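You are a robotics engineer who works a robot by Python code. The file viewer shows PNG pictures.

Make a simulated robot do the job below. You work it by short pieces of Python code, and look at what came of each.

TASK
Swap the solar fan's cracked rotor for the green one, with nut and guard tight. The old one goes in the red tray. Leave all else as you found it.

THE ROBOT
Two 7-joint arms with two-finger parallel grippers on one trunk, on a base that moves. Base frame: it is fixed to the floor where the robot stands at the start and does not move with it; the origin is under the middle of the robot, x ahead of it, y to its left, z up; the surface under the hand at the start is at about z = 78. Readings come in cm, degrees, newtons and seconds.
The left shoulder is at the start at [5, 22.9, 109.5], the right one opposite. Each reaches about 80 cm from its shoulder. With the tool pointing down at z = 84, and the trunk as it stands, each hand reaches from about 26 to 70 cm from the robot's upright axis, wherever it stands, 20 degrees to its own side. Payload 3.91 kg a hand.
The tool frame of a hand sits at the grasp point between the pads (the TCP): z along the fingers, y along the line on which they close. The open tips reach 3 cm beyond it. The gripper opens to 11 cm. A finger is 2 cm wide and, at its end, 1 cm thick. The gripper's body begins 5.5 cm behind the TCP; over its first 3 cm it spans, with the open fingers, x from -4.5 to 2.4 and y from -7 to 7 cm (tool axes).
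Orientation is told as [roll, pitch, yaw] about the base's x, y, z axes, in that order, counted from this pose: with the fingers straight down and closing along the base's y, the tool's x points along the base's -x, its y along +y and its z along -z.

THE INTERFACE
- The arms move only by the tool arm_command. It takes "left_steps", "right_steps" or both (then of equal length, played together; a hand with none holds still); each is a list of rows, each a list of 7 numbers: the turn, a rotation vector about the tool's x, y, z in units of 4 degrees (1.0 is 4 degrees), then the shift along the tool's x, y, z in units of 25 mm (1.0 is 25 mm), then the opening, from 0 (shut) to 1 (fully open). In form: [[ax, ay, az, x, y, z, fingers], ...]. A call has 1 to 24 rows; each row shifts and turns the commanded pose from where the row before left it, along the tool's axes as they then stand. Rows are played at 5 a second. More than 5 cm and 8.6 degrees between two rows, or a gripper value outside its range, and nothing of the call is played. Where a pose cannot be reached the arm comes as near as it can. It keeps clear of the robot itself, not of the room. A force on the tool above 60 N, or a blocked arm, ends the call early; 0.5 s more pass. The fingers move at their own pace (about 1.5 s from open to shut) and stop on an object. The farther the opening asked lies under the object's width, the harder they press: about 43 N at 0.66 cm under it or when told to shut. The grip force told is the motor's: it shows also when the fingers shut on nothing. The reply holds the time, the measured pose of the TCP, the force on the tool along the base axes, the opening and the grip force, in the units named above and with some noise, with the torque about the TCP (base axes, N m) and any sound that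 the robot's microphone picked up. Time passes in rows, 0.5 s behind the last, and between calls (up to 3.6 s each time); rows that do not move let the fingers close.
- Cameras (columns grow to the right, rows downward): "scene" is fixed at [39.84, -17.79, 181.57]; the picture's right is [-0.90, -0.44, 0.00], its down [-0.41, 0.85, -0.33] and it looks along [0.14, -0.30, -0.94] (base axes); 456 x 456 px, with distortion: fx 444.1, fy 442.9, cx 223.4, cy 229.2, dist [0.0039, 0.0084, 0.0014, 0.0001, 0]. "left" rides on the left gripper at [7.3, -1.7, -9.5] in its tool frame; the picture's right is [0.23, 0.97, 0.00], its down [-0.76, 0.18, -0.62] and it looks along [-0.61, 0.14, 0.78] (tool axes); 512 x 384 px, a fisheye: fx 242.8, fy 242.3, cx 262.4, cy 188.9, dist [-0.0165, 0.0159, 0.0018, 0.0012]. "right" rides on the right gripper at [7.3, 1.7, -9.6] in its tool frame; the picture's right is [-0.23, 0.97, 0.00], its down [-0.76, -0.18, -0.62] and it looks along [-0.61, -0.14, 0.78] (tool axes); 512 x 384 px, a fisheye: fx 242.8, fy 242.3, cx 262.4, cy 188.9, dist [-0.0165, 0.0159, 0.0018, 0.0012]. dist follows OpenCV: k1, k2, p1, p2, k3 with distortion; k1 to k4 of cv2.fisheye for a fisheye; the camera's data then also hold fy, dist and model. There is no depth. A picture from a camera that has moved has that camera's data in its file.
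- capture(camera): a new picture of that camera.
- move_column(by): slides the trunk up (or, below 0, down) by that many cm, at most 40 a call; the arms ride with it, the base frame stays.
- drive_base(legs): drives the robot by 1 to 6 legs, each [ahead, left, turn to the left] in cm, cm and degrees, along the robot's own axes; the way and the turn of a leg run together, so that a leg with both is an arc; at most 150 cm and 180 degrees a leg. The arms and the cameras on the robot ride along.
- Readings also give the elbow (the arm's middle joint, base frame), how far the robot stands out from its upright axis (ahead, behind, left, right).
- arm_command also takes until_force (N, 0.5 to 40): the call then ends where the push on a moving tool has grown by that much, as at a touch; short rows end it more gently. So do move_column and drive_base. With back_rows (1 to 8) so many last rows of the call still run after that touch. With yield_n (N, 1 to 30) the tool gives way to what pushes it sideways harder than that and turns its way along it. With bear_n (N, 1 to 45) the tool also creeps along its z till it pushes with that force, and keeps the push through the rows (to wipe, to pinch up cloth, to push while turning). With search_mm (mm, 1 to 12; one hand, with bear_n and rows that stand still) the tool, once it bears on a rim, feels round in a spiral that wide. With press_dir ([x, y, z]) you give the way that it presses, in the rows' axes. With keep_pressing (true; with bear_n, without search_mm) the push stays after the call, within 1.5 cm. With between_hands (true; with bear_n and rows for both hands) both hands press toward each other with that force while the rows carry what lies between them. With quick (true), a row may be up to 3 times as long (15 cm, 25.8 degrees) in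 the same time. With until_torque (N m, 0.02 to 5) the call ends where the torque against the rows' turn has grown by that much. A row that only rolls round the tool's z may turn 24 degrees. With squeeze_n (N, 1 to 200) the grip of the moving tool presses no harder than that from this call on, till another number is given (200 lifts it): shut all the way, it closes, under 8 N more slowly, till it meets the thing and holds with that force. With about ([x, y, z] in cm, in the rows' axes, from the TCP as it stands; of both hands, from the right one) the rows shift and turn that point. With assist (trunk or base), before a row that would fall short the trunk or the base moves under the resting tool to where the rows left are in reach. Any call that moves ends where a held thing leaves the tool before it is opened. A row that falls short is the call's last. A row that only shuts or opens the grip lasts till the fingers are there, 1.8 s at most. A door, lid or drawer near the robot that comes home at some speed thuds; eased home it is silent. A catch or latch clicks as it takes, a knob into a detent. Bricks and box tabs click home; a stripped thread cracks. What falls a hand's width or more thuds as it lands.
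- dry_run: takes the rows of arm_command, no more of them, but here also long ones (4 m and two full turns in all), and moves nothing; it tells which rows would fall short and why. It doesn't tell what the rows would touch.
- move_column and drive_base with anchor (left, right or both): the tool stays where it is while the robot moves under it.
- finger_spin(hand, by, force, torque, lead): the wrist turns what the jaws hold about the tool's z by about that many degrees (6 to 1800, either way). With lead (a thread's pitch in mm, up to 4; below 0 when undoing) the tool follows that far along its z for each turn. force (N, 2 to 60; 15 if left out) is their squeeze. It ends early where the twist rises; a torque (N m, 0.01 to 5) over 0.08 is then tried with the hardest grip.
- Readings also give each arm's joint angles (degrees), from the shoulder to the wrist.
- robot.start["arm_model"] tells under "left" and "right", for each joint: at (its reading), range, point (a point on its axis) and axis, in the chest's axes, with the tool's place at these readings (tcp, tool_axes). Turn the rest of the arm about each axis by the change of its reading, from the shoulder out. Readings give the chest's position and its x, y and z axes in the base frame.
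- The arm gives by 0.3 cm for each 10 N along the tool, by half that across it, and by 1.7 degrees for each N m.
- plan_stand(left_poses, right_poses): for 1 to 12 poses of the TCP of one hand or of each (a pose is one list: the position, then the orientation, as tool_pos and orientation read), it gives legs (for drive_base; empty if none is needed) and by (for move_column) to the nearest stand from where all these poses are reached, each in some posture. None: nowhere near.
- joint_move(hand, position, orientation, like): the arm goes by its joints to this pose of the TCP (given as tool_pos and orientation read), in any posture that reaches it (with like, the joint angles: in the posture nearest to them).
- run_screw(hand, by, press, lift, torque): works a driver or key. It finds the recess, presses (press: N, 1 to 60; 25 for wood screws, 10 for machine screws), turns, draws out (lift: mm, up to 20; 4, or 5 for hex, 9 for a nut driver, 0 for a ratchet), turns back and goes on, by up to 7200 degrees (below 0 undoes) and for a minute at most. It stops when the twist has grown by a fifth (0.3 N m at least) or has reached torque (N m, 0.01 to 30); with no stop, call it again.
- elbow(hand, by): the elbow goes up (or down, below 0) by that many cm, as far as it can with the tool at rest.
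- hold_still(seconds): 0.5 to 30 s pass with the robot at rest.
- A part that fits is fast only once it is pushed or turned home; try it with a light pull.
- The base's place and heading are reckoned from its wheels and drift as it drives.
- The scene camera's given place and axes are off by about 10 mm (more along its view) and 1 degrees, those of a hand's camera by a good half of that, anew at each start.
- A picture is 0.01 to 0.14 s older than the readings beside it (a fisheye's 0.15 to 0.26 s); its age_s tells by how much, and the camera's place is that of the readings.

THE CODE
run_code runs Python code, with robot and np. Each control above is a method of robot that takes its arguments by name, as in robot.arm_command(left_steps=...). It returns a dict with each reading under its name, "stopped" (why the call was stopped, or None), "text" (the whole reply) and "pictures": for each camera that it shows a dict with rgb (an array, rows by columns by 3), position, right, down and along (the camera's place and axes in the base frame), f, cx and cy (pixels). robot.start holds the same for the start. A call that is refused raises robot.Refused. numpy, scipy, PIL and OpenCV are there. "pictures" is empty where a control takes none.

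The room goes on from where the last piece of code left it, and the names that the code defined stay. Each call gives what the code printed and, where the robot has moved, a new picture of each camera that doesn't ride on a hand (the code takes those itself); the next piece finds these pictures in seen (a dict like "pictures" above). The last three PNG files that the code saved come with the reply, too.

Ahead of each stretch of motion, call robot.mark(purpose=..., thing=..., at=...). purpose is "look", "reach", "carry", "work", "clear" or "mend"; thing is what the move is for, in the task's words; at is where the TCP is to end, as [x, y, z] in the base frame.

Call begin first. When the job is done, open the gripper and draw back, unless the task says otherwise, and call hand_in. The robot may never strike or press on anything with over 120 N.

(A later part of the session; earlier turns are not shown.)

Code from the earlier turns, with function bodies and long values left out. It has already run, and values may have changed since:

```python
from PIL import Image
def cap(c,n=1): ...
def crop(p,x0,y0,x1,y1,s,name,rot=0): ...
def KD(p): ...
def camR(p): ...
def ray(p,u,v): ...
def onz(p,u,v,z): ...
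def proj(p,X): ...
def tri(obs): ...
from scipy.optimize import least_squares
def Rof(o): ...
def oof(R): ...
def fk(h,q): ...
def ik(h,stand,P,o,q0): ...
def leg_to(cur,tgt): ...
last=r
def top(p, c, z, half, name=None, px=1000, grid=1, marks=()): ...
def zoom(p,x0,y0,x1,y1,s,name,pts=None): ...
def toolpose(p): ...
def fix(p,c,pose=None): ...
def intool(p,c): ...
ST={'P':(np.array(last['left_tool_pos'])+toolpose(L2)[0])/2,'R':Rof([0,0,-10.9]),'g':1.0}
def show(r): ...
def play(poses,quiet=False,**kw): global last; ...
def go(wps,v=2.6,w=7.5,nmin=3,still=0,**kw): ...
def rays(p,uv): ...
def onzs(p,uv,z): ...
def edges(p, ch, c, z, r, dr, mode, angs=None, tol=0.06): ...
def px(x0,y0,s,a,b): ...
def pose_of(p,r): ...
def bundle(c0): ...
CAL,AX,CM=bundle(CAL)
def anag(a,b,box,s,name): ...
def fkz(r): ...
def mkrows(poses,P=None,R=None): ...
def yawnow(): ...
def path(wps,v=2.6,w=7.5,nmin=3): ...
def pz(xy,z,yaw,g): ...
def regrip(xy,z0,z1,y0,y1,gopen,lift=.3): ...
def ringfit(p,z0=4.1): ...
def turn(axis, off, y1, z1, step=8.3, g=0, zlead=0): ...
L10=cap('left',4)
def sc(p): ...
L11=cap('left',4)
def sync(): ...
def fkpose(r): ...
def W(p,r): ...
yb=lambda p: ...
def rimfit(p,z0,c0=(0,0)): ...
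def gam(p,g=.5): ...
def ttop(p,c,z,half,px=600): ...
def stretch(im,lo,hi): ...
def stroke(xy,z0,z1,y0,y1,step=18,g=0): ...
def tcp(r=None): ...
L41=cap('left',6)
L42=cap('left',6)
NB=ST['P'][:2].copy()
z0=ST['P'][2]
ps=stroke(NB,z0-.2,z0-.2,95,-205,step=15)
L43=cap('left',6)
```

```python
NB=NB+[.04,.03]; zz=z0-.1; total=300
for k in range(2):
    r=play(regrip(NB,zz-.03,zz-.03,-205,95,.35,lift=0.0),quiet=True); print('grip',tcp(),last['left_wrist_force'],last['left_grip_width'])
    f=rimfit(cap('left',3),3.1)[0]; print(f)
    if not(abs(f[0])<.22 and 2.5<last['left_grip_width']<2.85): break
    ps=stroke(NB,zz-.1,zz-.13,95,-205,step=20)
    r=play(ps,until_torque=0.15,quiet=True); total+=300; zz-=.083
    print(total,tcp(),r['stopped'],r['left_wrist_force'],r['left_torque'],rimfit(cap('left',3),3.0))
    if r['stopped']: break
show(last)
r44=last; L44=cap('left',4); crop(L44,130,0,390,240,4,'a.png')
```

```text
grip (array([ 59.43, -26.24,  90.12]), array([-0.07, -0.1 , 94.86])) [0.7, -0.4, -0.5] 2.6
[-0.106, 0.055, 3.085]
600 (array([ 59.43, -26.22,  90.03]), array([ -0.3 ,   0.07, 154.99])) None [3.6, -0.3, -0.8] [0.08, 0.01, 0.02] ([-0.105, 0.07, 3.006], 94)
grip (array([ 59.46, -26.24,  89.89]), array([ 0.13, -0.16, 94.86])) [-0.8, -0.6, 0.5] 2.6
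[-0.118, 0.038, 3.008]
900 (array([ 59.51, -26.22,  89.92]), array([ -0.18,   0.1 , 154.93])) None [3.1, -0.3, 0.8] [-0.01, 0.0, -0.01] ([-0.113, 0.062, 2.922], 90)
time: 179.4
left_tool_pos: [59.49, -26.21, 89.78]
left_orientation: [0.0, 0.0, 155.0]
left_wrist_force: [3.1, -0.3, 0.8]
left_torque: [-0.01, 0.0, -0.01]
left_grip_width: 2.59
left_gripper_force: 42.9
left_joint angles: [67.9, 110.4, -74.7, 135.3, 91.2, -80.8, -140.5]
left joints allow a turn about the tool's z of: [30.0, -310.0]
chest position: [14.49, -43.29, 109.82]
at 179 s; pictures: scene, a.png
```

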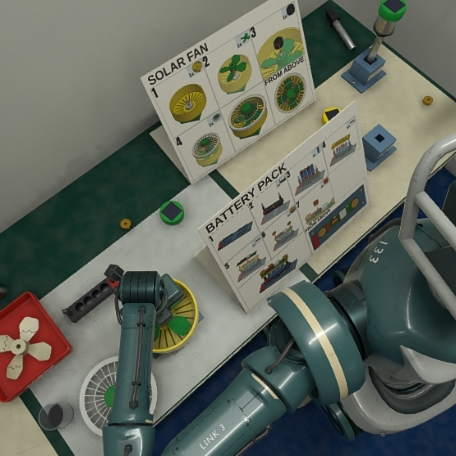

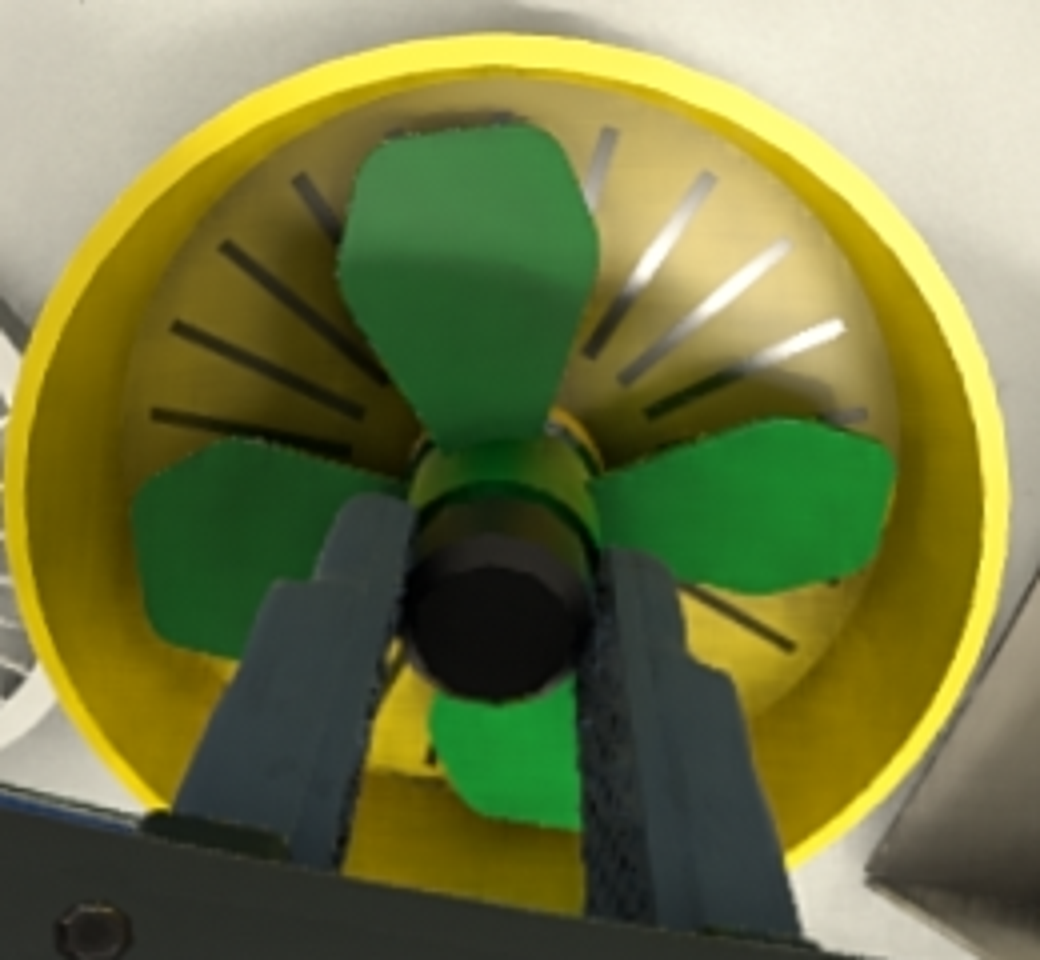

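```python
for k,step in enumerate((18,6)):
    r=play(regrip(NB,zz-.03,zz,-205,95,.35,lift=0.0),quiet=True); print('grip',tcp(),last['left_wrist_force'],last['left_grip_width'])
    f=rimfit(cap('left',3),2.9)[0]; print(f)
    if not(abs(f[0])<.22 and 2.5<last['left_grip_width']<2.85): break
    ps=stroke(NB,zz-.08,zz-.11,95,-205,step=step)
    r=play(ps,until_torque=0.12,quiet=True); total+=95-yawnow(); zz-=.083
    print(total,tcp(),r['stopped'],r['left_wrist_force'],r['left_torque'],rimfit(cap('left',3),2.8))
    if r['stopped']: break
show(last)
r45=last; L45=cap('left',4); crop(L45,130,0,390,240,4,'a.png')
```

```text
grip (array([ 59.47, -26.17,  89.98]), array([-0.08, -0.03, 95.38])) [-0.4, -0.4, 1.1] 2.6
[-0.089, 0.053, 2.95]
1200.0 (array([ 59.43, -26.2 ,  89.75]), array([ -0.28,  -0.03, 154.8 ])) None [3.5, 1.7, -0.1] [0.17, -0.17, 0.03] ([-0.086, 0.076, 2.869], 93)
grip (array([ 59.5 , -26.27,  89.8 ]), array([ 0.14,  0.04, 95.34])) [-0.9, 0.2, 0.0] 2.6
[-0.141, 0.034, 2.862]
1429.976568226965 (array([ 59.54, -26.14,  89.65]), array([  -0.1 ,    0.11, -134.98])) stopped in row 16 (left hand): the torque grew by the amount asked; the commanded pose is now the measured one [0.8, 1.2, 0.7] [-0.01, 0.0, -0.13] ([-0.153, 0.041, 2.804], 90)
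time: 201.6
left_tool_pos: [59.59, -26.13, 89.71]
left_orientation: [0.0, 0.1, -135.0]
left_wrist_force: [0.8, 1.2, 0.7]
left_torque: [-0.01, 0.0, -0.13]
left_grip_width: 2.6
left_gripper_force: 42.9
left_joint angles: [67.4, 110.4, -74.9, 135.1, 91.0, -80.3, -70.6]
left joints allow a turn about the tool's z of: [100.0, -240.0]
chest position: [14.33, -43.41, 109.8]
stopped in row 16 (left hand): the torque grew by the amount asked; the commanded pose is now the measured one
at 202 s; pictures: scene, a.png
```

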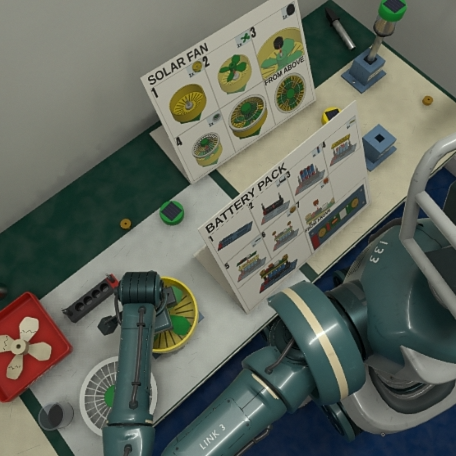

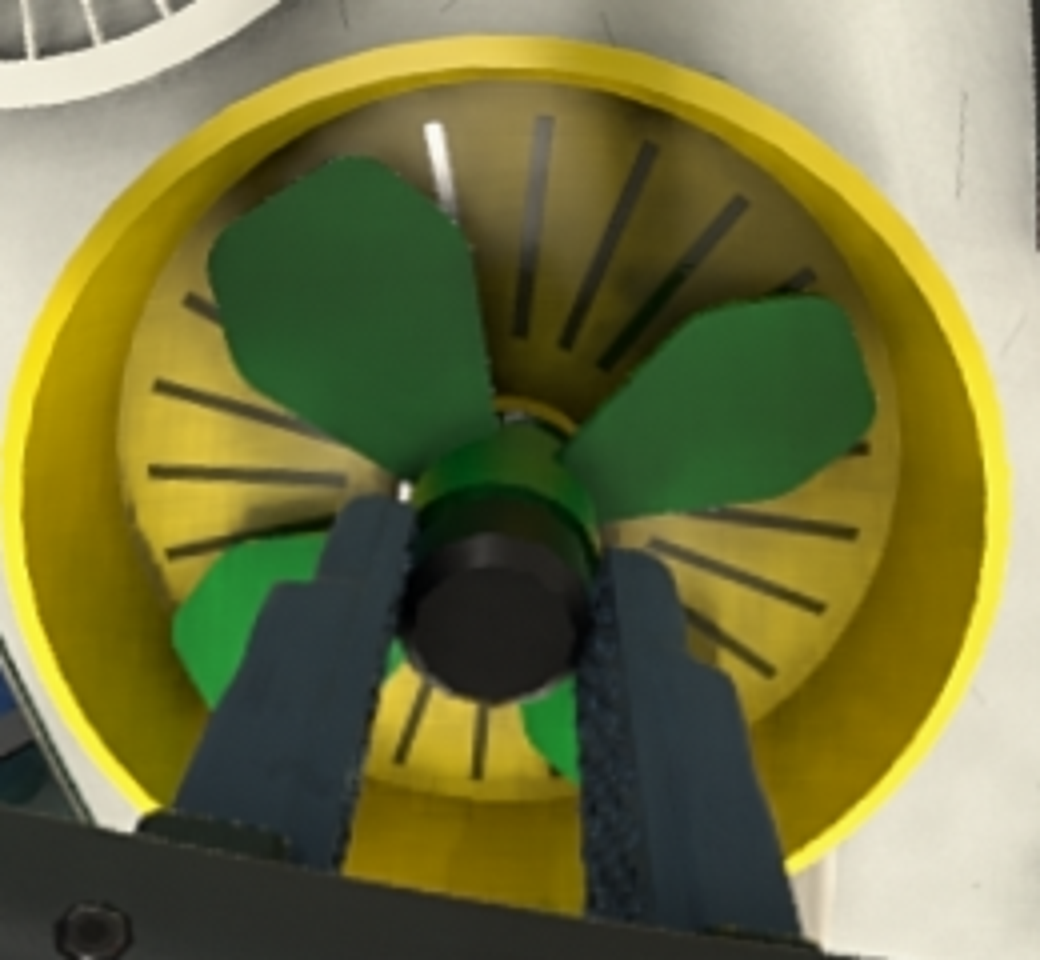

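```python
def snug(deg,n,ut,still=2):
    y0=yawnow(); P=ST['P'].copy()
    ps=[pz(P[:2],P[2],y0-deg*(i+1)/n,0) for i in range(n)]
    r=play(ps+[ps[-1]]*still,until_torque=ut,quiet=True)
    print(tcp(),r['stopped'],r['left_wrist_force'],r['left_torque'],r['left_grip_width'],[l for l in r['text'].split('\n') if not l.startswith(('left','right','time','chest','stands','robot','trunk','stopped'))])
    return r
r=snug(6,5,0.4)
```

```text
(array([ 59.57, -26.11,  89.68]), array([  -0.04,    0.17, -140.31])) None [-0.1, -0.6, 0.0] [-0.01, 0.02, 0.15] 2.6 []
at 204 s; pictures: scene
```

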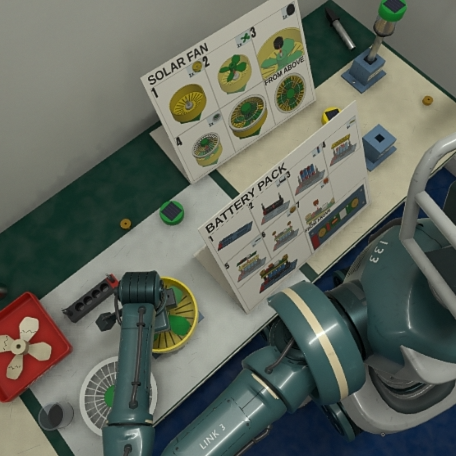

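```python
L46=cap('left',4)
r=snug(6,6,0.2)
L47=cap('left',4); anag(L46,L47,(130,0,390,240),4,'a.png')
```

```text
(array([ 59.58, -26.12,  89.69]), array([  -0.17,    0.41, -146.08])) None [2.0, 0.4, 0.2] [0.07, 0.03, 0.15] 2.6 []
at 206 s; pictures: scene, a.png
```

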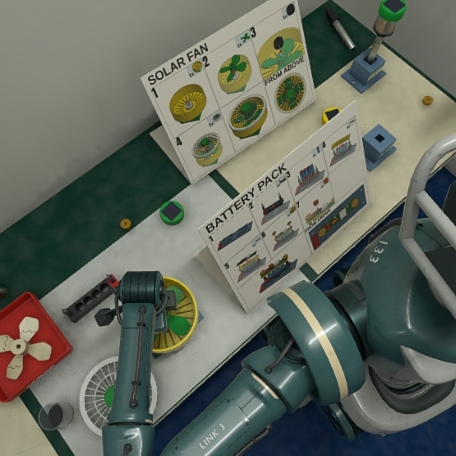

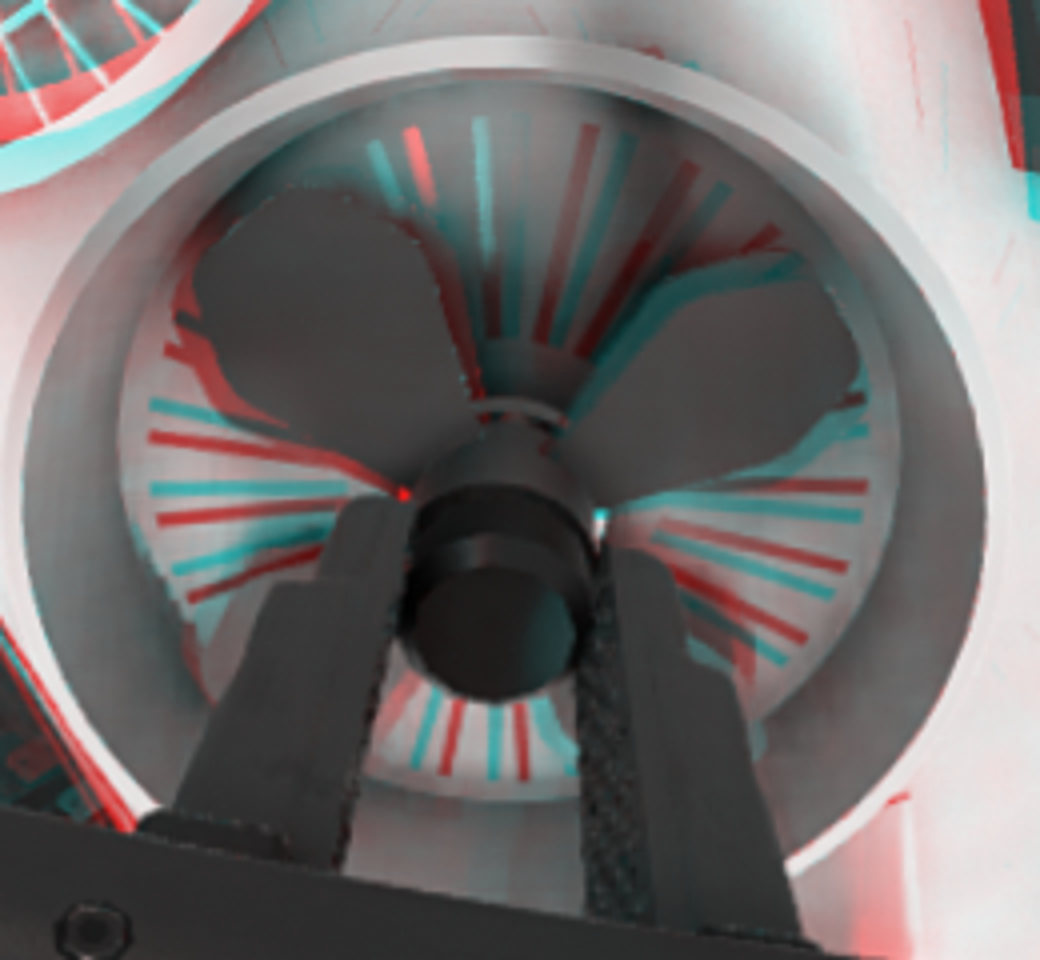

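```python
r=snug(15,10,0.17)
L48=cap('left',4); anag(L47,L48,(130,0,390,240),4,'a.png')
```

```text
(array([ 59.52, -26.13,  89.66]), array([  -0.01,    0.46, -147.62])) stopped in row 3 (left hand): the torque grew by the amount asked; the commanded pose is now the measured one [0.6, -0.2, -0.8] [0.0, -0.05, -0.16] 2.6 []
at 206 s; pictures: scene, a.png
```

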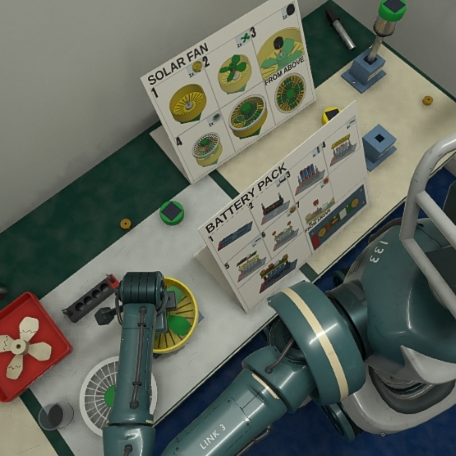

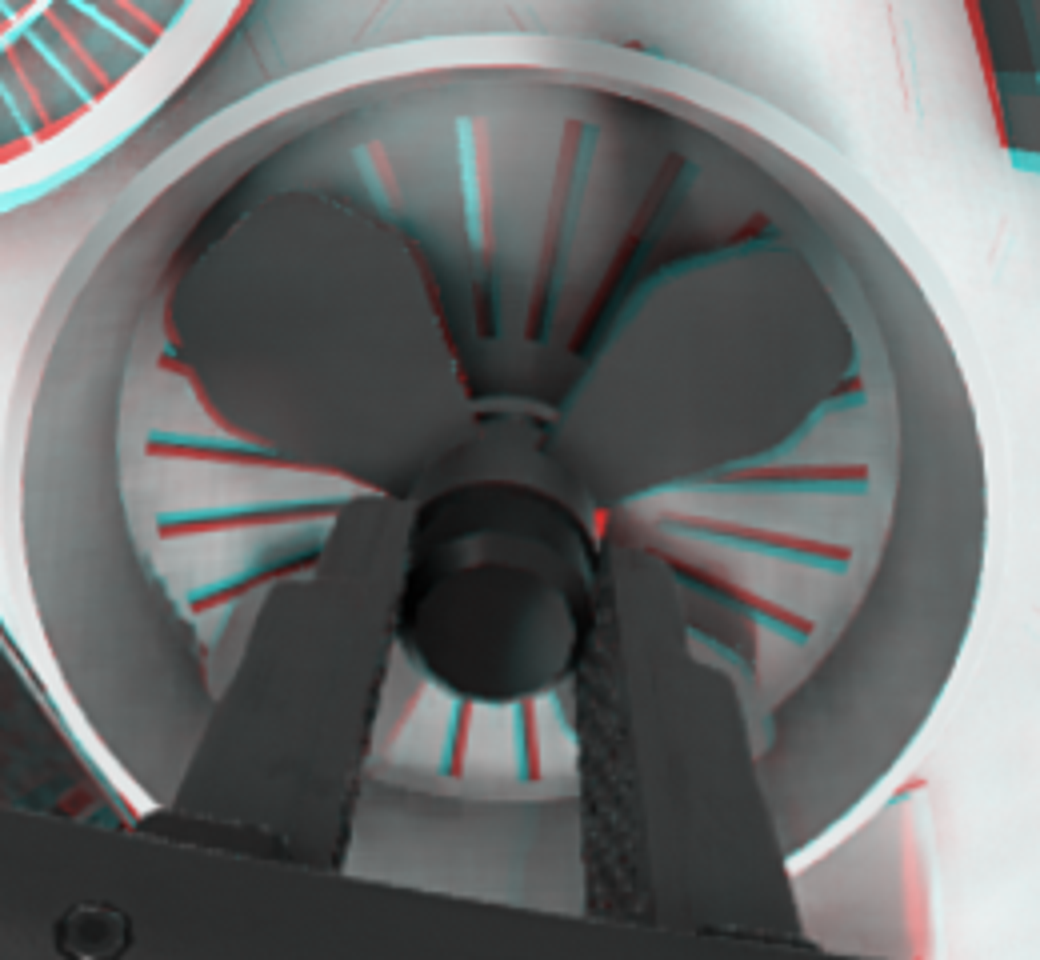

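```python
r=snug(1.6,4,0.8)
L49=cap('left',4); anag(L48,L49,(130,0,390,240),4,'a.png')
```

```text
(array([ 59.53, -26.16,  89.66]), array([   0.08,    0.45, -148.62])) None [0.4, -0.1, -0.2] [-0.01, -0.02, 0.21] 2.6 []
at 208 s; pictures: scene, a.png
```

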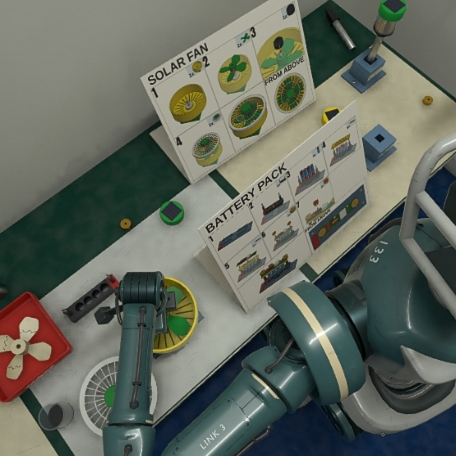

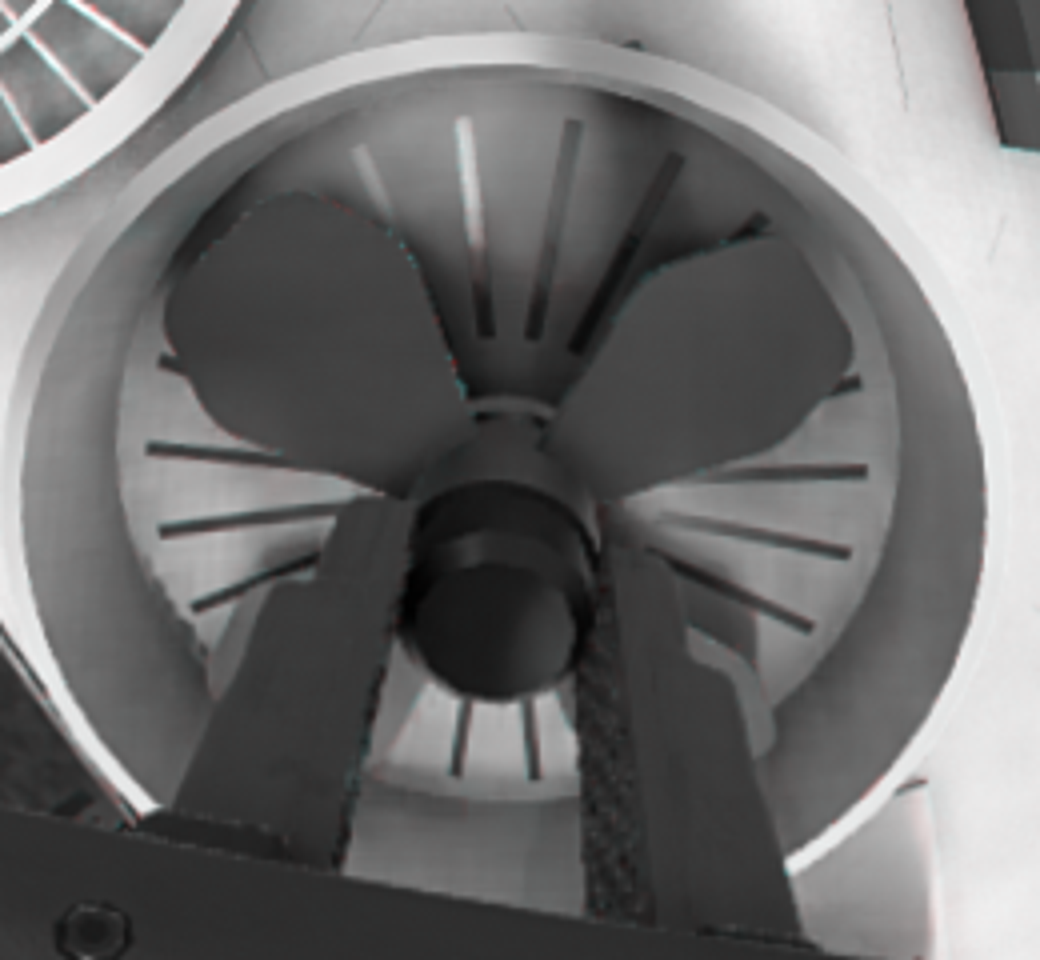

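```python
r=snug(1.0,3,0.8)
L50=cap('left',4); anag(L49,L50,(130,0,390,240),4,'a.png')
```

```text
(array([ 59.54, -26.15,  89.67]), array([   0.06,    0.48, -149.14])) None [0.7, -1.0, 0.2] [0.04, 0.04, 0.45] 2.6 []
at 209 s; pictures: scene, a.png
```

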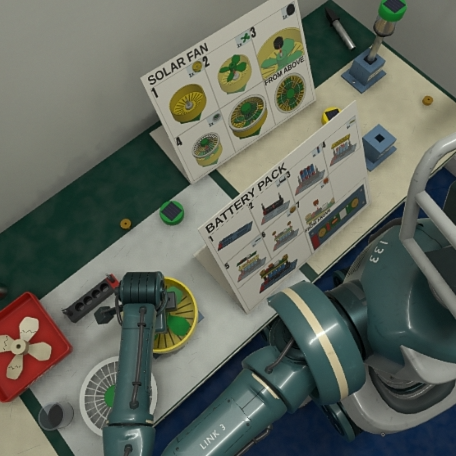

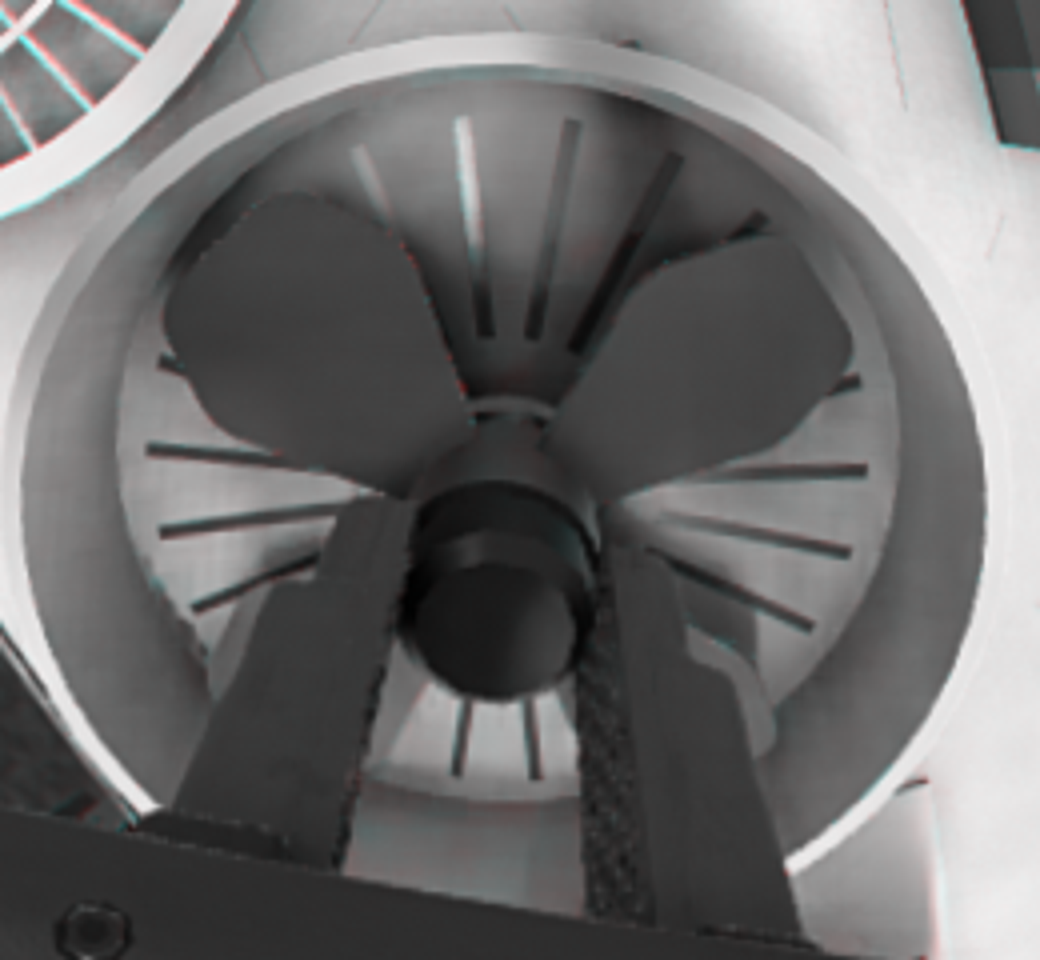

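```python
xy=ST['P'][:2].copy(); y=yawnow()
robot.mark(purpose='clear',thing='nut',at=[*xy,93])
play([(ST['P'],ST['R'],.36)],quiet=True)
GP=np.array([60.9,-7.54])
robot.mark(purpose='reach',thing='guard',at=[*GP,83.65])
go([[*xy,92,y+2,.42],[59.9,-21,93.5,-120,.5],[60.7,-10,92,-62,.55],[*GP,88.5,-36,.55],[*GP,85.2,-30,.54]],v=2.4,w=8,quiet=True); print(tcp(),last['stopped'])
La=cap('left',4); f=ringfit(La,5.75)[0]; print(f)
G2=(ST['P']+ST['R']@(.6*np.array([f[0]+.05,f[1]-.04,0])))[:2]; zg=ST['P'][2]-(f[2]-4.2)
r=go([[*G2,zg,-30,.5]],v=.6,until_force=3); print(tcp())
r51=last; L51=cap('left',4); print(ringfit(L51)); crop(L51,0,0,512,384,2.5,'a.png')
S51=cap('scene',8); crop(S51,105,260,215,370,8,'b.png')
Image.fromarray(np.hstack([L51['rgb'][190:280,0:70],L11['rgb'][190:280,0:70]])).resize((1400,900),Image.BICUBIC).save('c.png')
```

```text
(array([60.81, -7.53, 85.27]), array([  0.31,  -0.21, -29.88])) None
[-0.179, 0.004, 6.508]
time: 215.6
left_tool_pos: [60.82, -7.54, 83.42]
left_orientation: [0.3, -0.2, -30.0]
left_wrist_force: [-0.1, -0.3, 0.8]
left_torque: [-0.01, 0.05, 0.02]
left_grip_width: 5.73
left_gripper_force: 0.5
left_joint angles: [67.2, 128.4, -96.6, 115.6, 92.4, -61.5, -5.4]
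left joints allow a turn about the tool's z of: [160.0, -180.0]
chest position: [14.33, -43.42, 109.79]
stopped in row 6 (left hand): the force on the tool changed by as much as was asked; the commanded pose now lies on the row's line, as far along as the tool got
(array([60.92, -7.6 , 83.37]), array([  0.26,  -0.33, -29.94]))
([-0.08, 0.026, 3.862], 94)
at 216 s; pictures: scene, a.png, b.png, c.png
```

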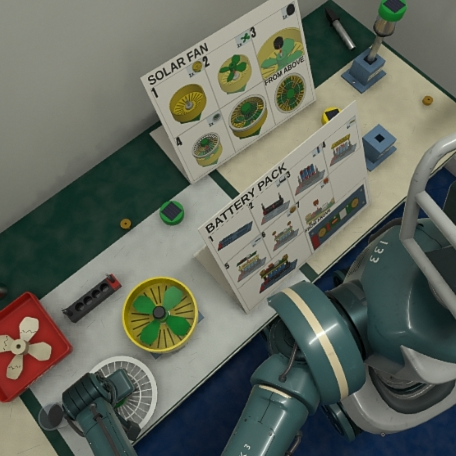

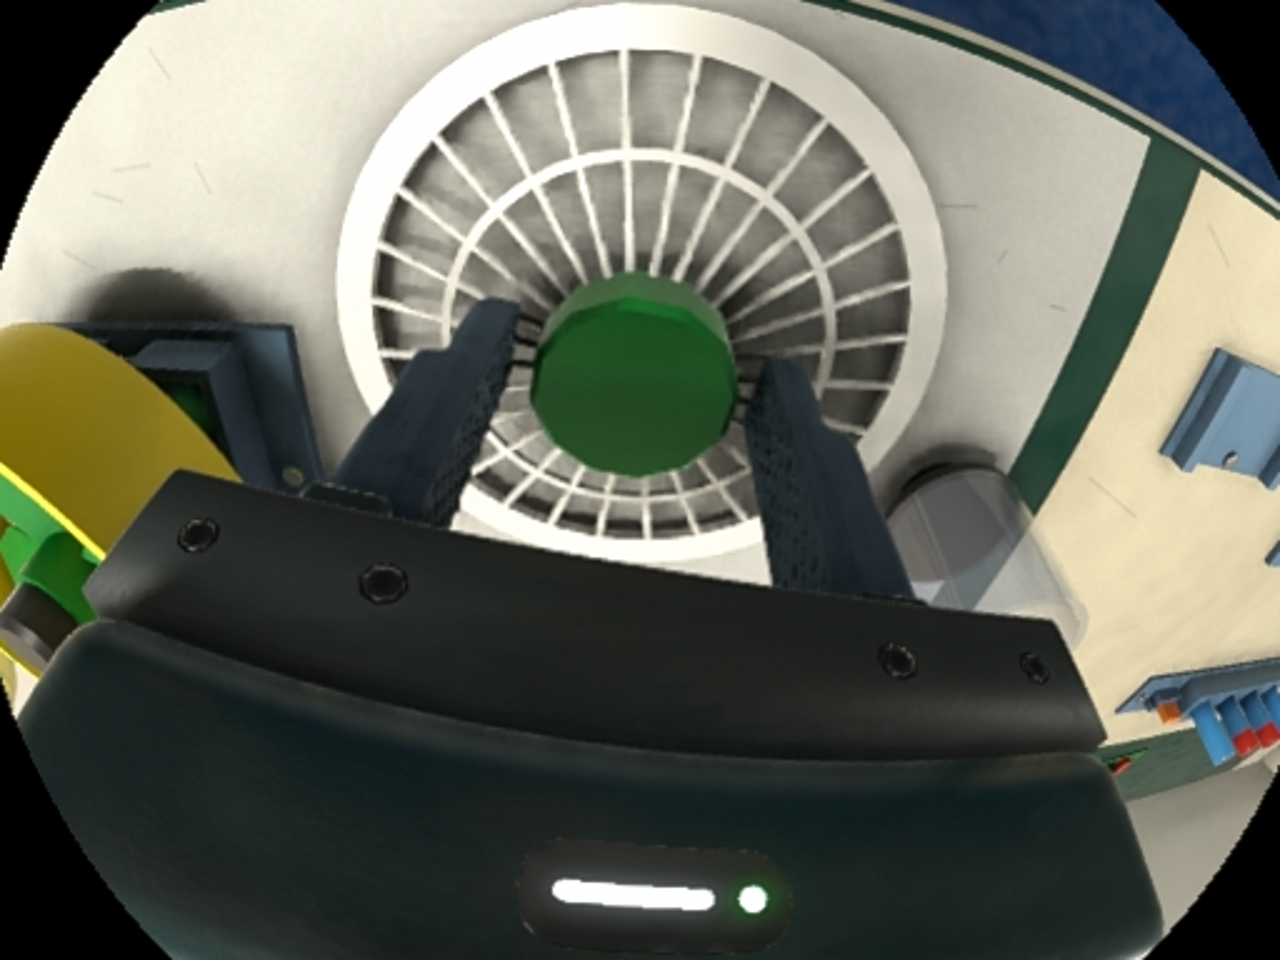

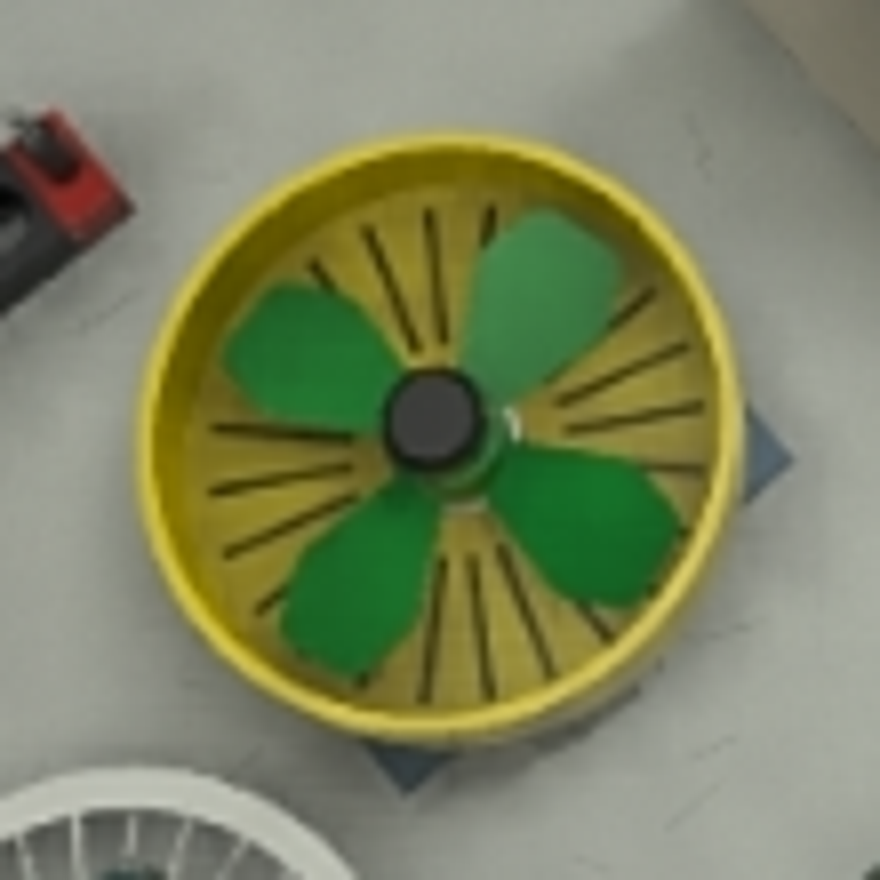

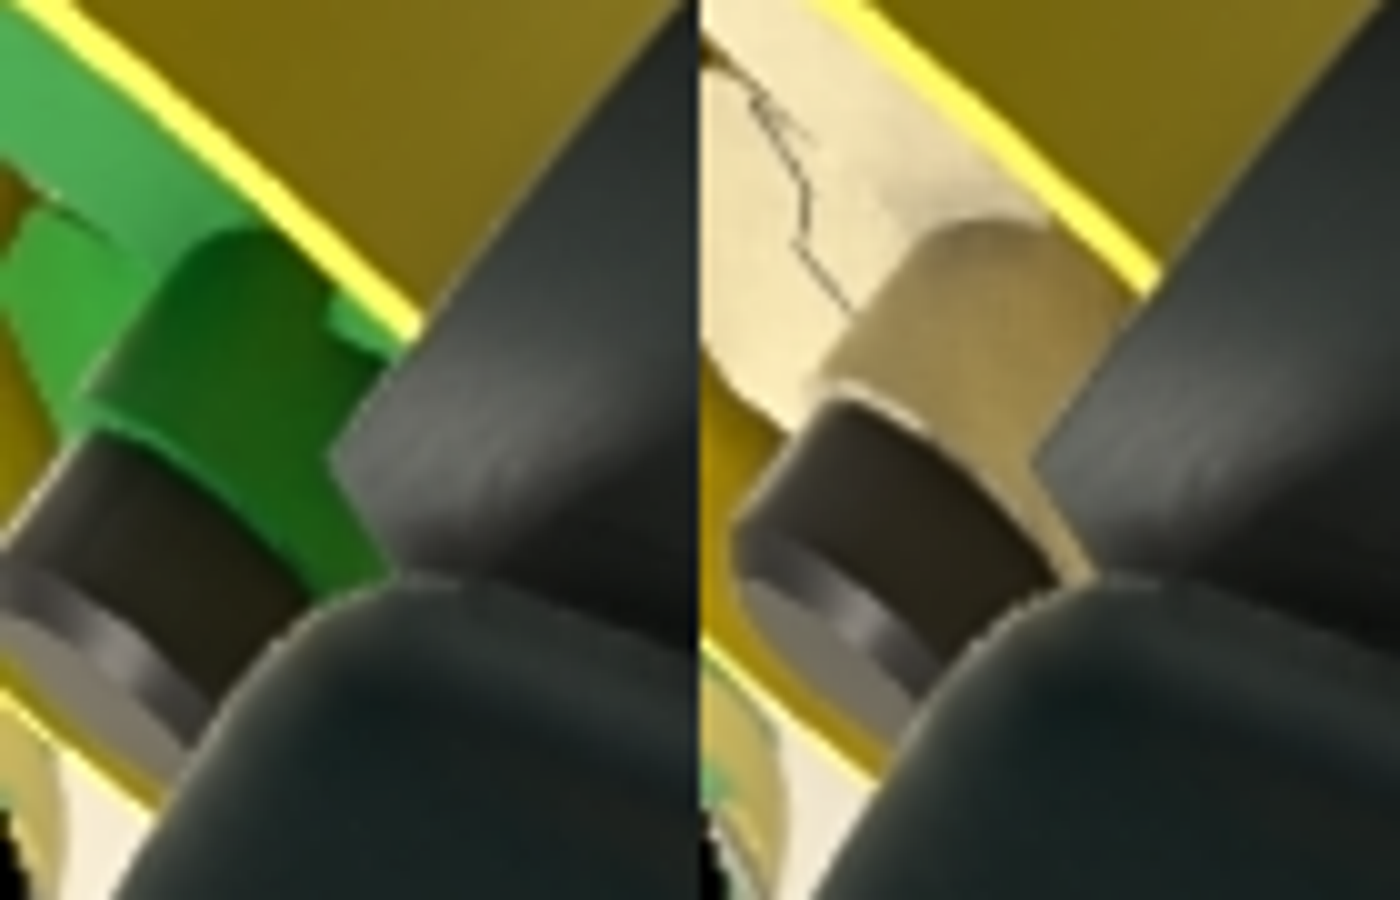

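```python
xy=ST['P'][:2].copy(); z=ST['P'][2]+.3
play([pz(xy,z,-30,.46),pz(xy,z,-30,0),pz(xy,z,-30,0)],squeeze_n=40,quiet=True); print(tcp(),last['left_grip_width'],last['left_wrist_force'])
L52=cap('left',4); print(ringfit(L52))
GA=np.array([59.5,-26.25])
if 4.25<last['left_grip_width']<4.5:
    robot.mark(purpose='carry',thing='guard',at=[*GA,92.5])
    go([[*xy,88,-30,0],[*xy,94,-20,0],[60.7,-10.5,96.3,10,0],[59.8,-22.5,96.4,70,0],[*GA,95.6,88,0],[*GA,93.7,90,0]],v=2.4,w=8); print(tcp())
    r53=last; L53=cap('left',6); crop(L53,110,0,410,240,4,'a.png'); print(ringfit(L53))
```

```text
(array([60.89, -7.55, 83.65]), array([  0.26,  -0.31, -29.83])) 4.32 [0.6, 0.0, -0.8]
([-0.054, 0.029, 4.125], 97)
time: 221.2
left_tool_pos: [59.54, -26.26, 93.68]
left_orientation: [-0.5, -0.3, 90.0]
left_wrist_force: [0.1, -1.1, -2.0]
left_torque: [0.02, -0.02, 0.01]
left_grip_width: 4.32
left_gripper_force: 42.7
left_joint angles: [38.3, 120.3, -46.6, 135.2, 103.7, -70.8, 151.0]
left joints allow a turn about the tool's z of: [320.0, -20.0]
chest position: [14.35, -43.43, 109.8]
(array([ 59.51, -26.18,  93.57]), array([-0.44, -0.17, 90.09]))
([-0.061, 0.027, 4.16], 93)
at 221 s; pictures: scene, a.png
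```

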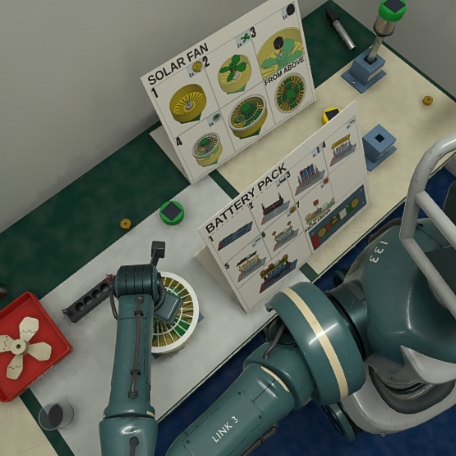

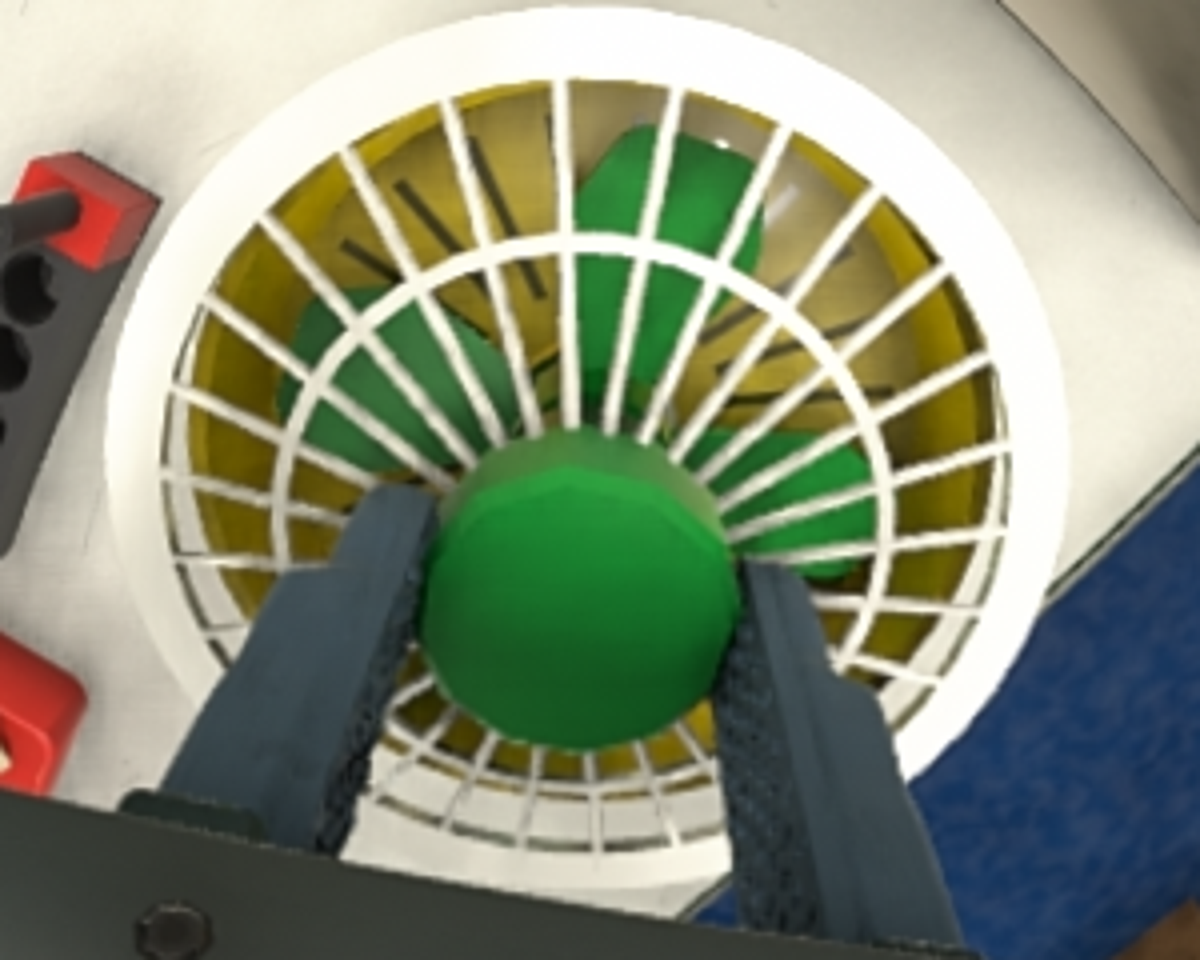

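```python
print(last['left_elbow'])
q=intool(L53,CAL); rg=L53['rgb'].astype(float)
uv,c=edges(q,rg[...,0]-rg[...,2],[0,0],6.8,7.76,.6,-1,angs=np.arange(75,285,1.5),tol=.06); print(c,len(uv))
s=least_squares(lambda x:np.linalg.norm(onzs(q,uv,x[2])[:,:2]-x[:2],axis=1)-7.76,[0,0,6.8],loss='soft_l1',f_scale=.03); print(s.x)
a=np.radians(np.arange(0,360,4))
zoom(L53,130,0,390,240,5,'a.png',uv)
zoom(L53,130,0,390,240,5,'b.png',proj(q,np.c_[s.x[0]+7.37*np.cos(a),s.x[1]+7.37*np.sin(a),a*0+s.x[2]]))
```

```text
[43.52, -2.22, 121.9]
[-0.04  0.04  7.49] 82
[-0.29  0.07  7.39]
at 221 s; pictures: a.png, b.png
```

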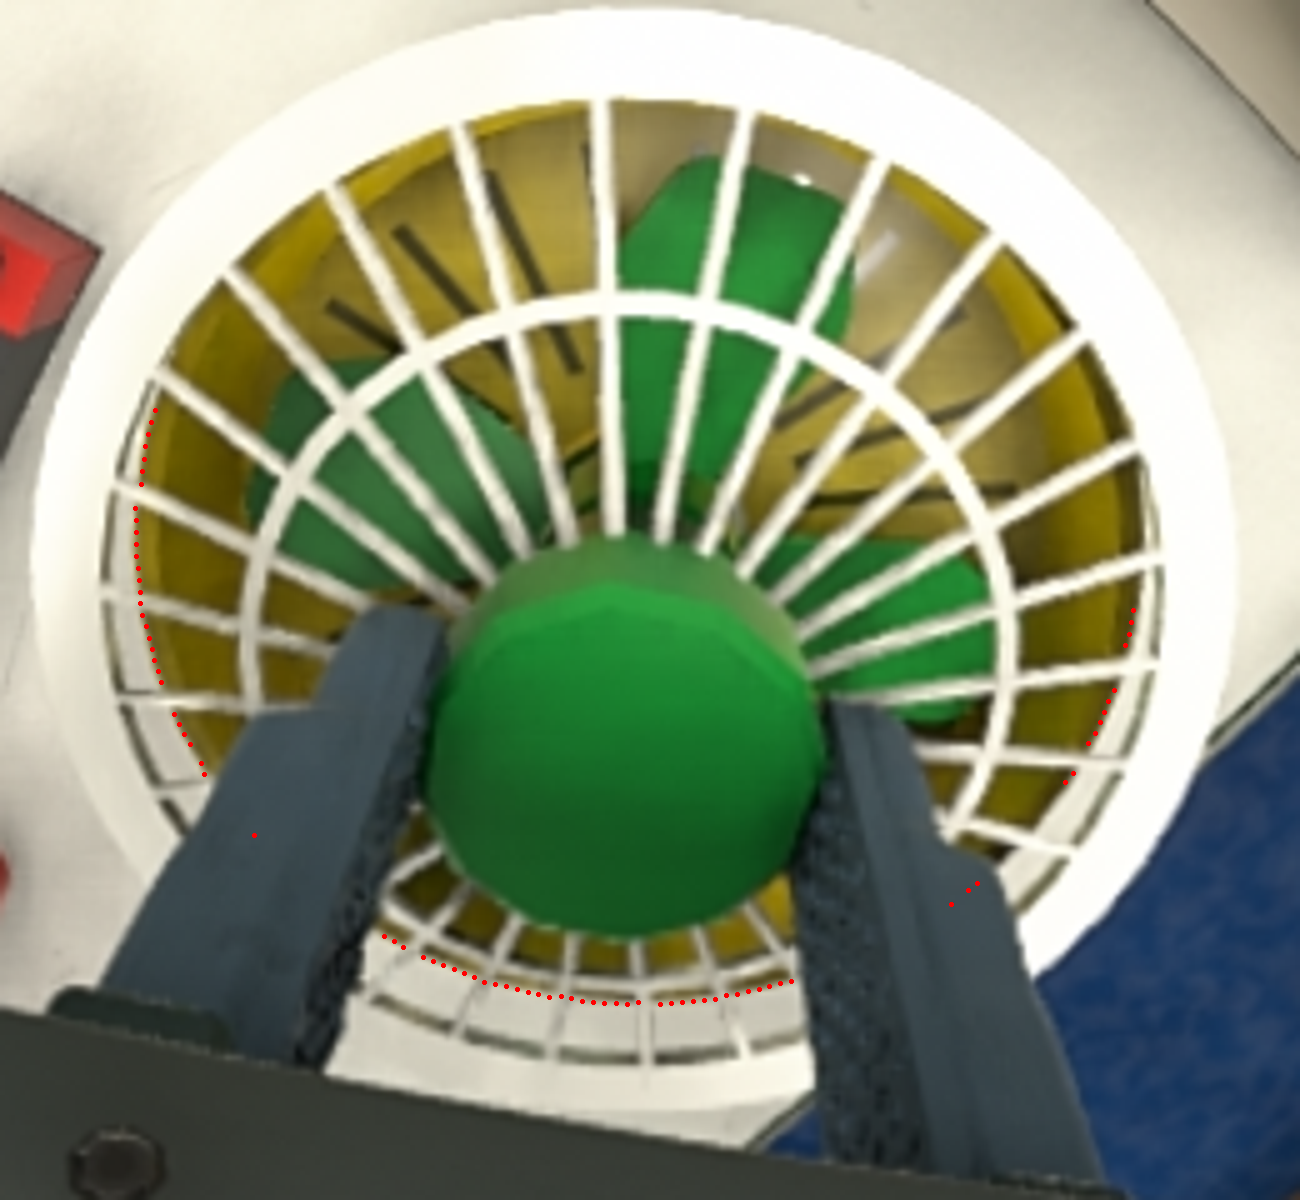

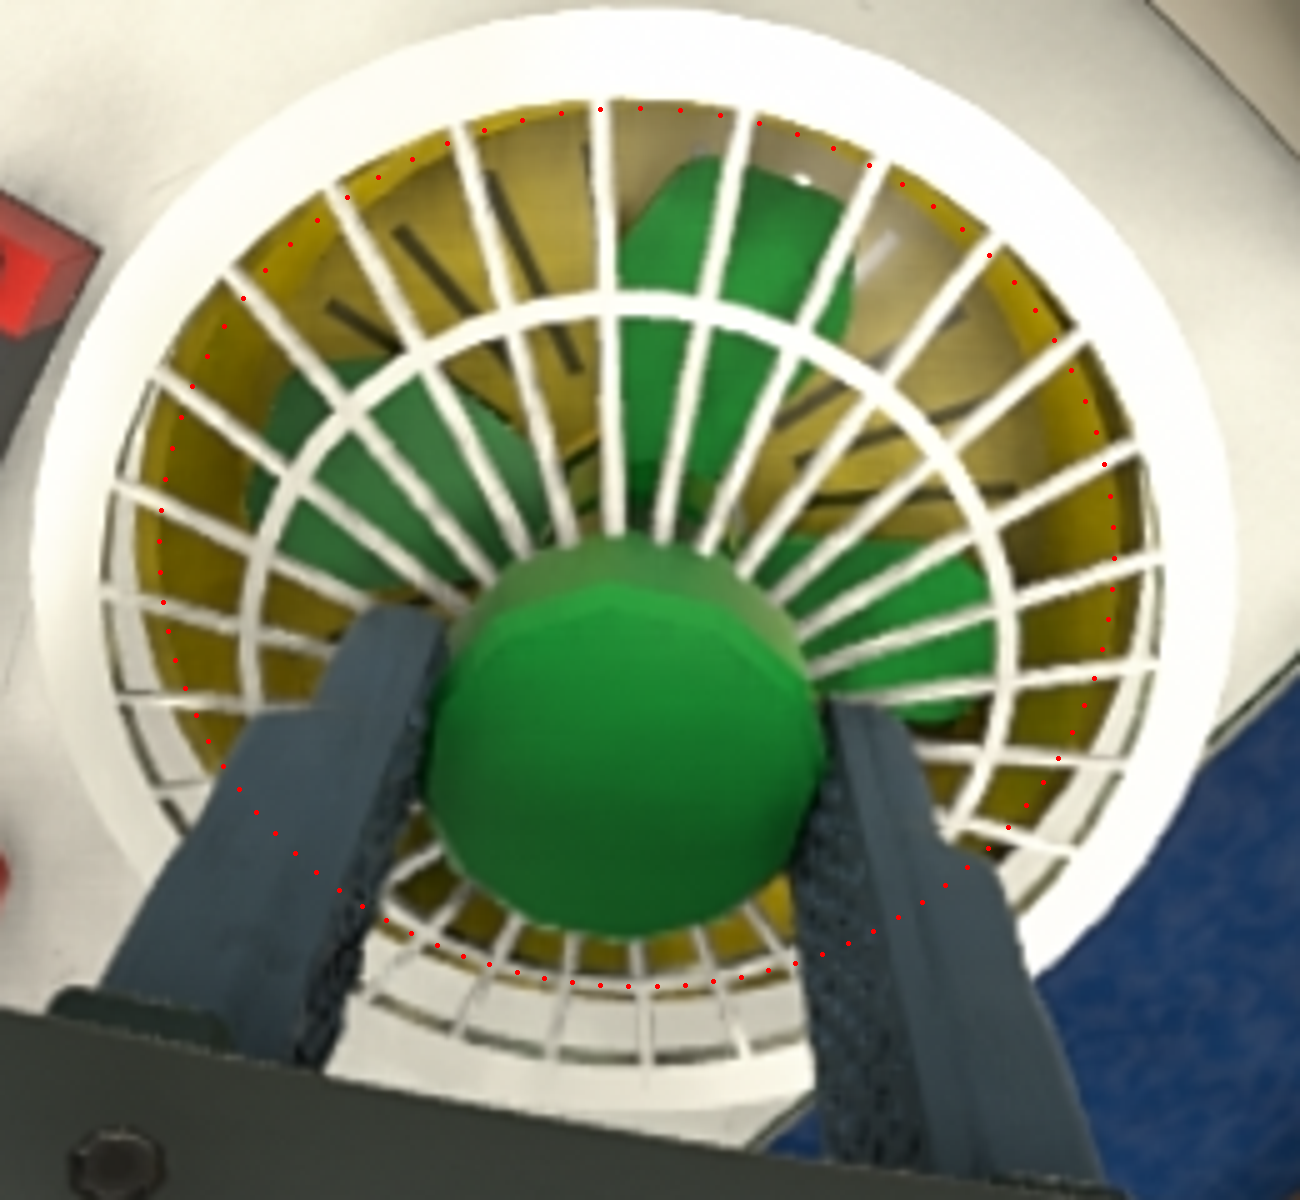

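```python
GB=GA+[0,.03]
r=go([[*GB,91.7,90,0]],v=.18,until_force=8); print(tcp())
r54=last; L54=cap('left',6); crop(L54,110,0,410,240,4,'a.png'); print(ringfit(L54))
crop(L10,110,0,410,240,4,'b.png')
```

```text
time: 223.8
left_tool_pos: [59.56, -26.21, 92.43]
left_orientation: [0.0, 0.1, 90.0]
left_wrist_force: [-1.6, 0.5, -0.8]
left_torque: [-0.1, 0.11, 0.0]
left_grip_width: 4.32
left_gripper_force: 42.3
left_joint angles: [37.4, 119.4, -48.3, 135.2, 102.1, -69.1, 151.3]
left joints allow a turn about the tool's z of: [320.0, -20.0]
chest position: [14.34, -43.41, 109.8]
stopped in row 10 (left hand): the force on the tool changed by as much as was asked; the commanded pose now lies on the row's line, as far along as the tool got
(array([ 59.44, -26.22,  92.37]), array([ 0.04,  0.06, 89.95]))
([-0.101, 0.022, 4.1], 92)
at 224 s; pictures: scene, a.png, b.png
```

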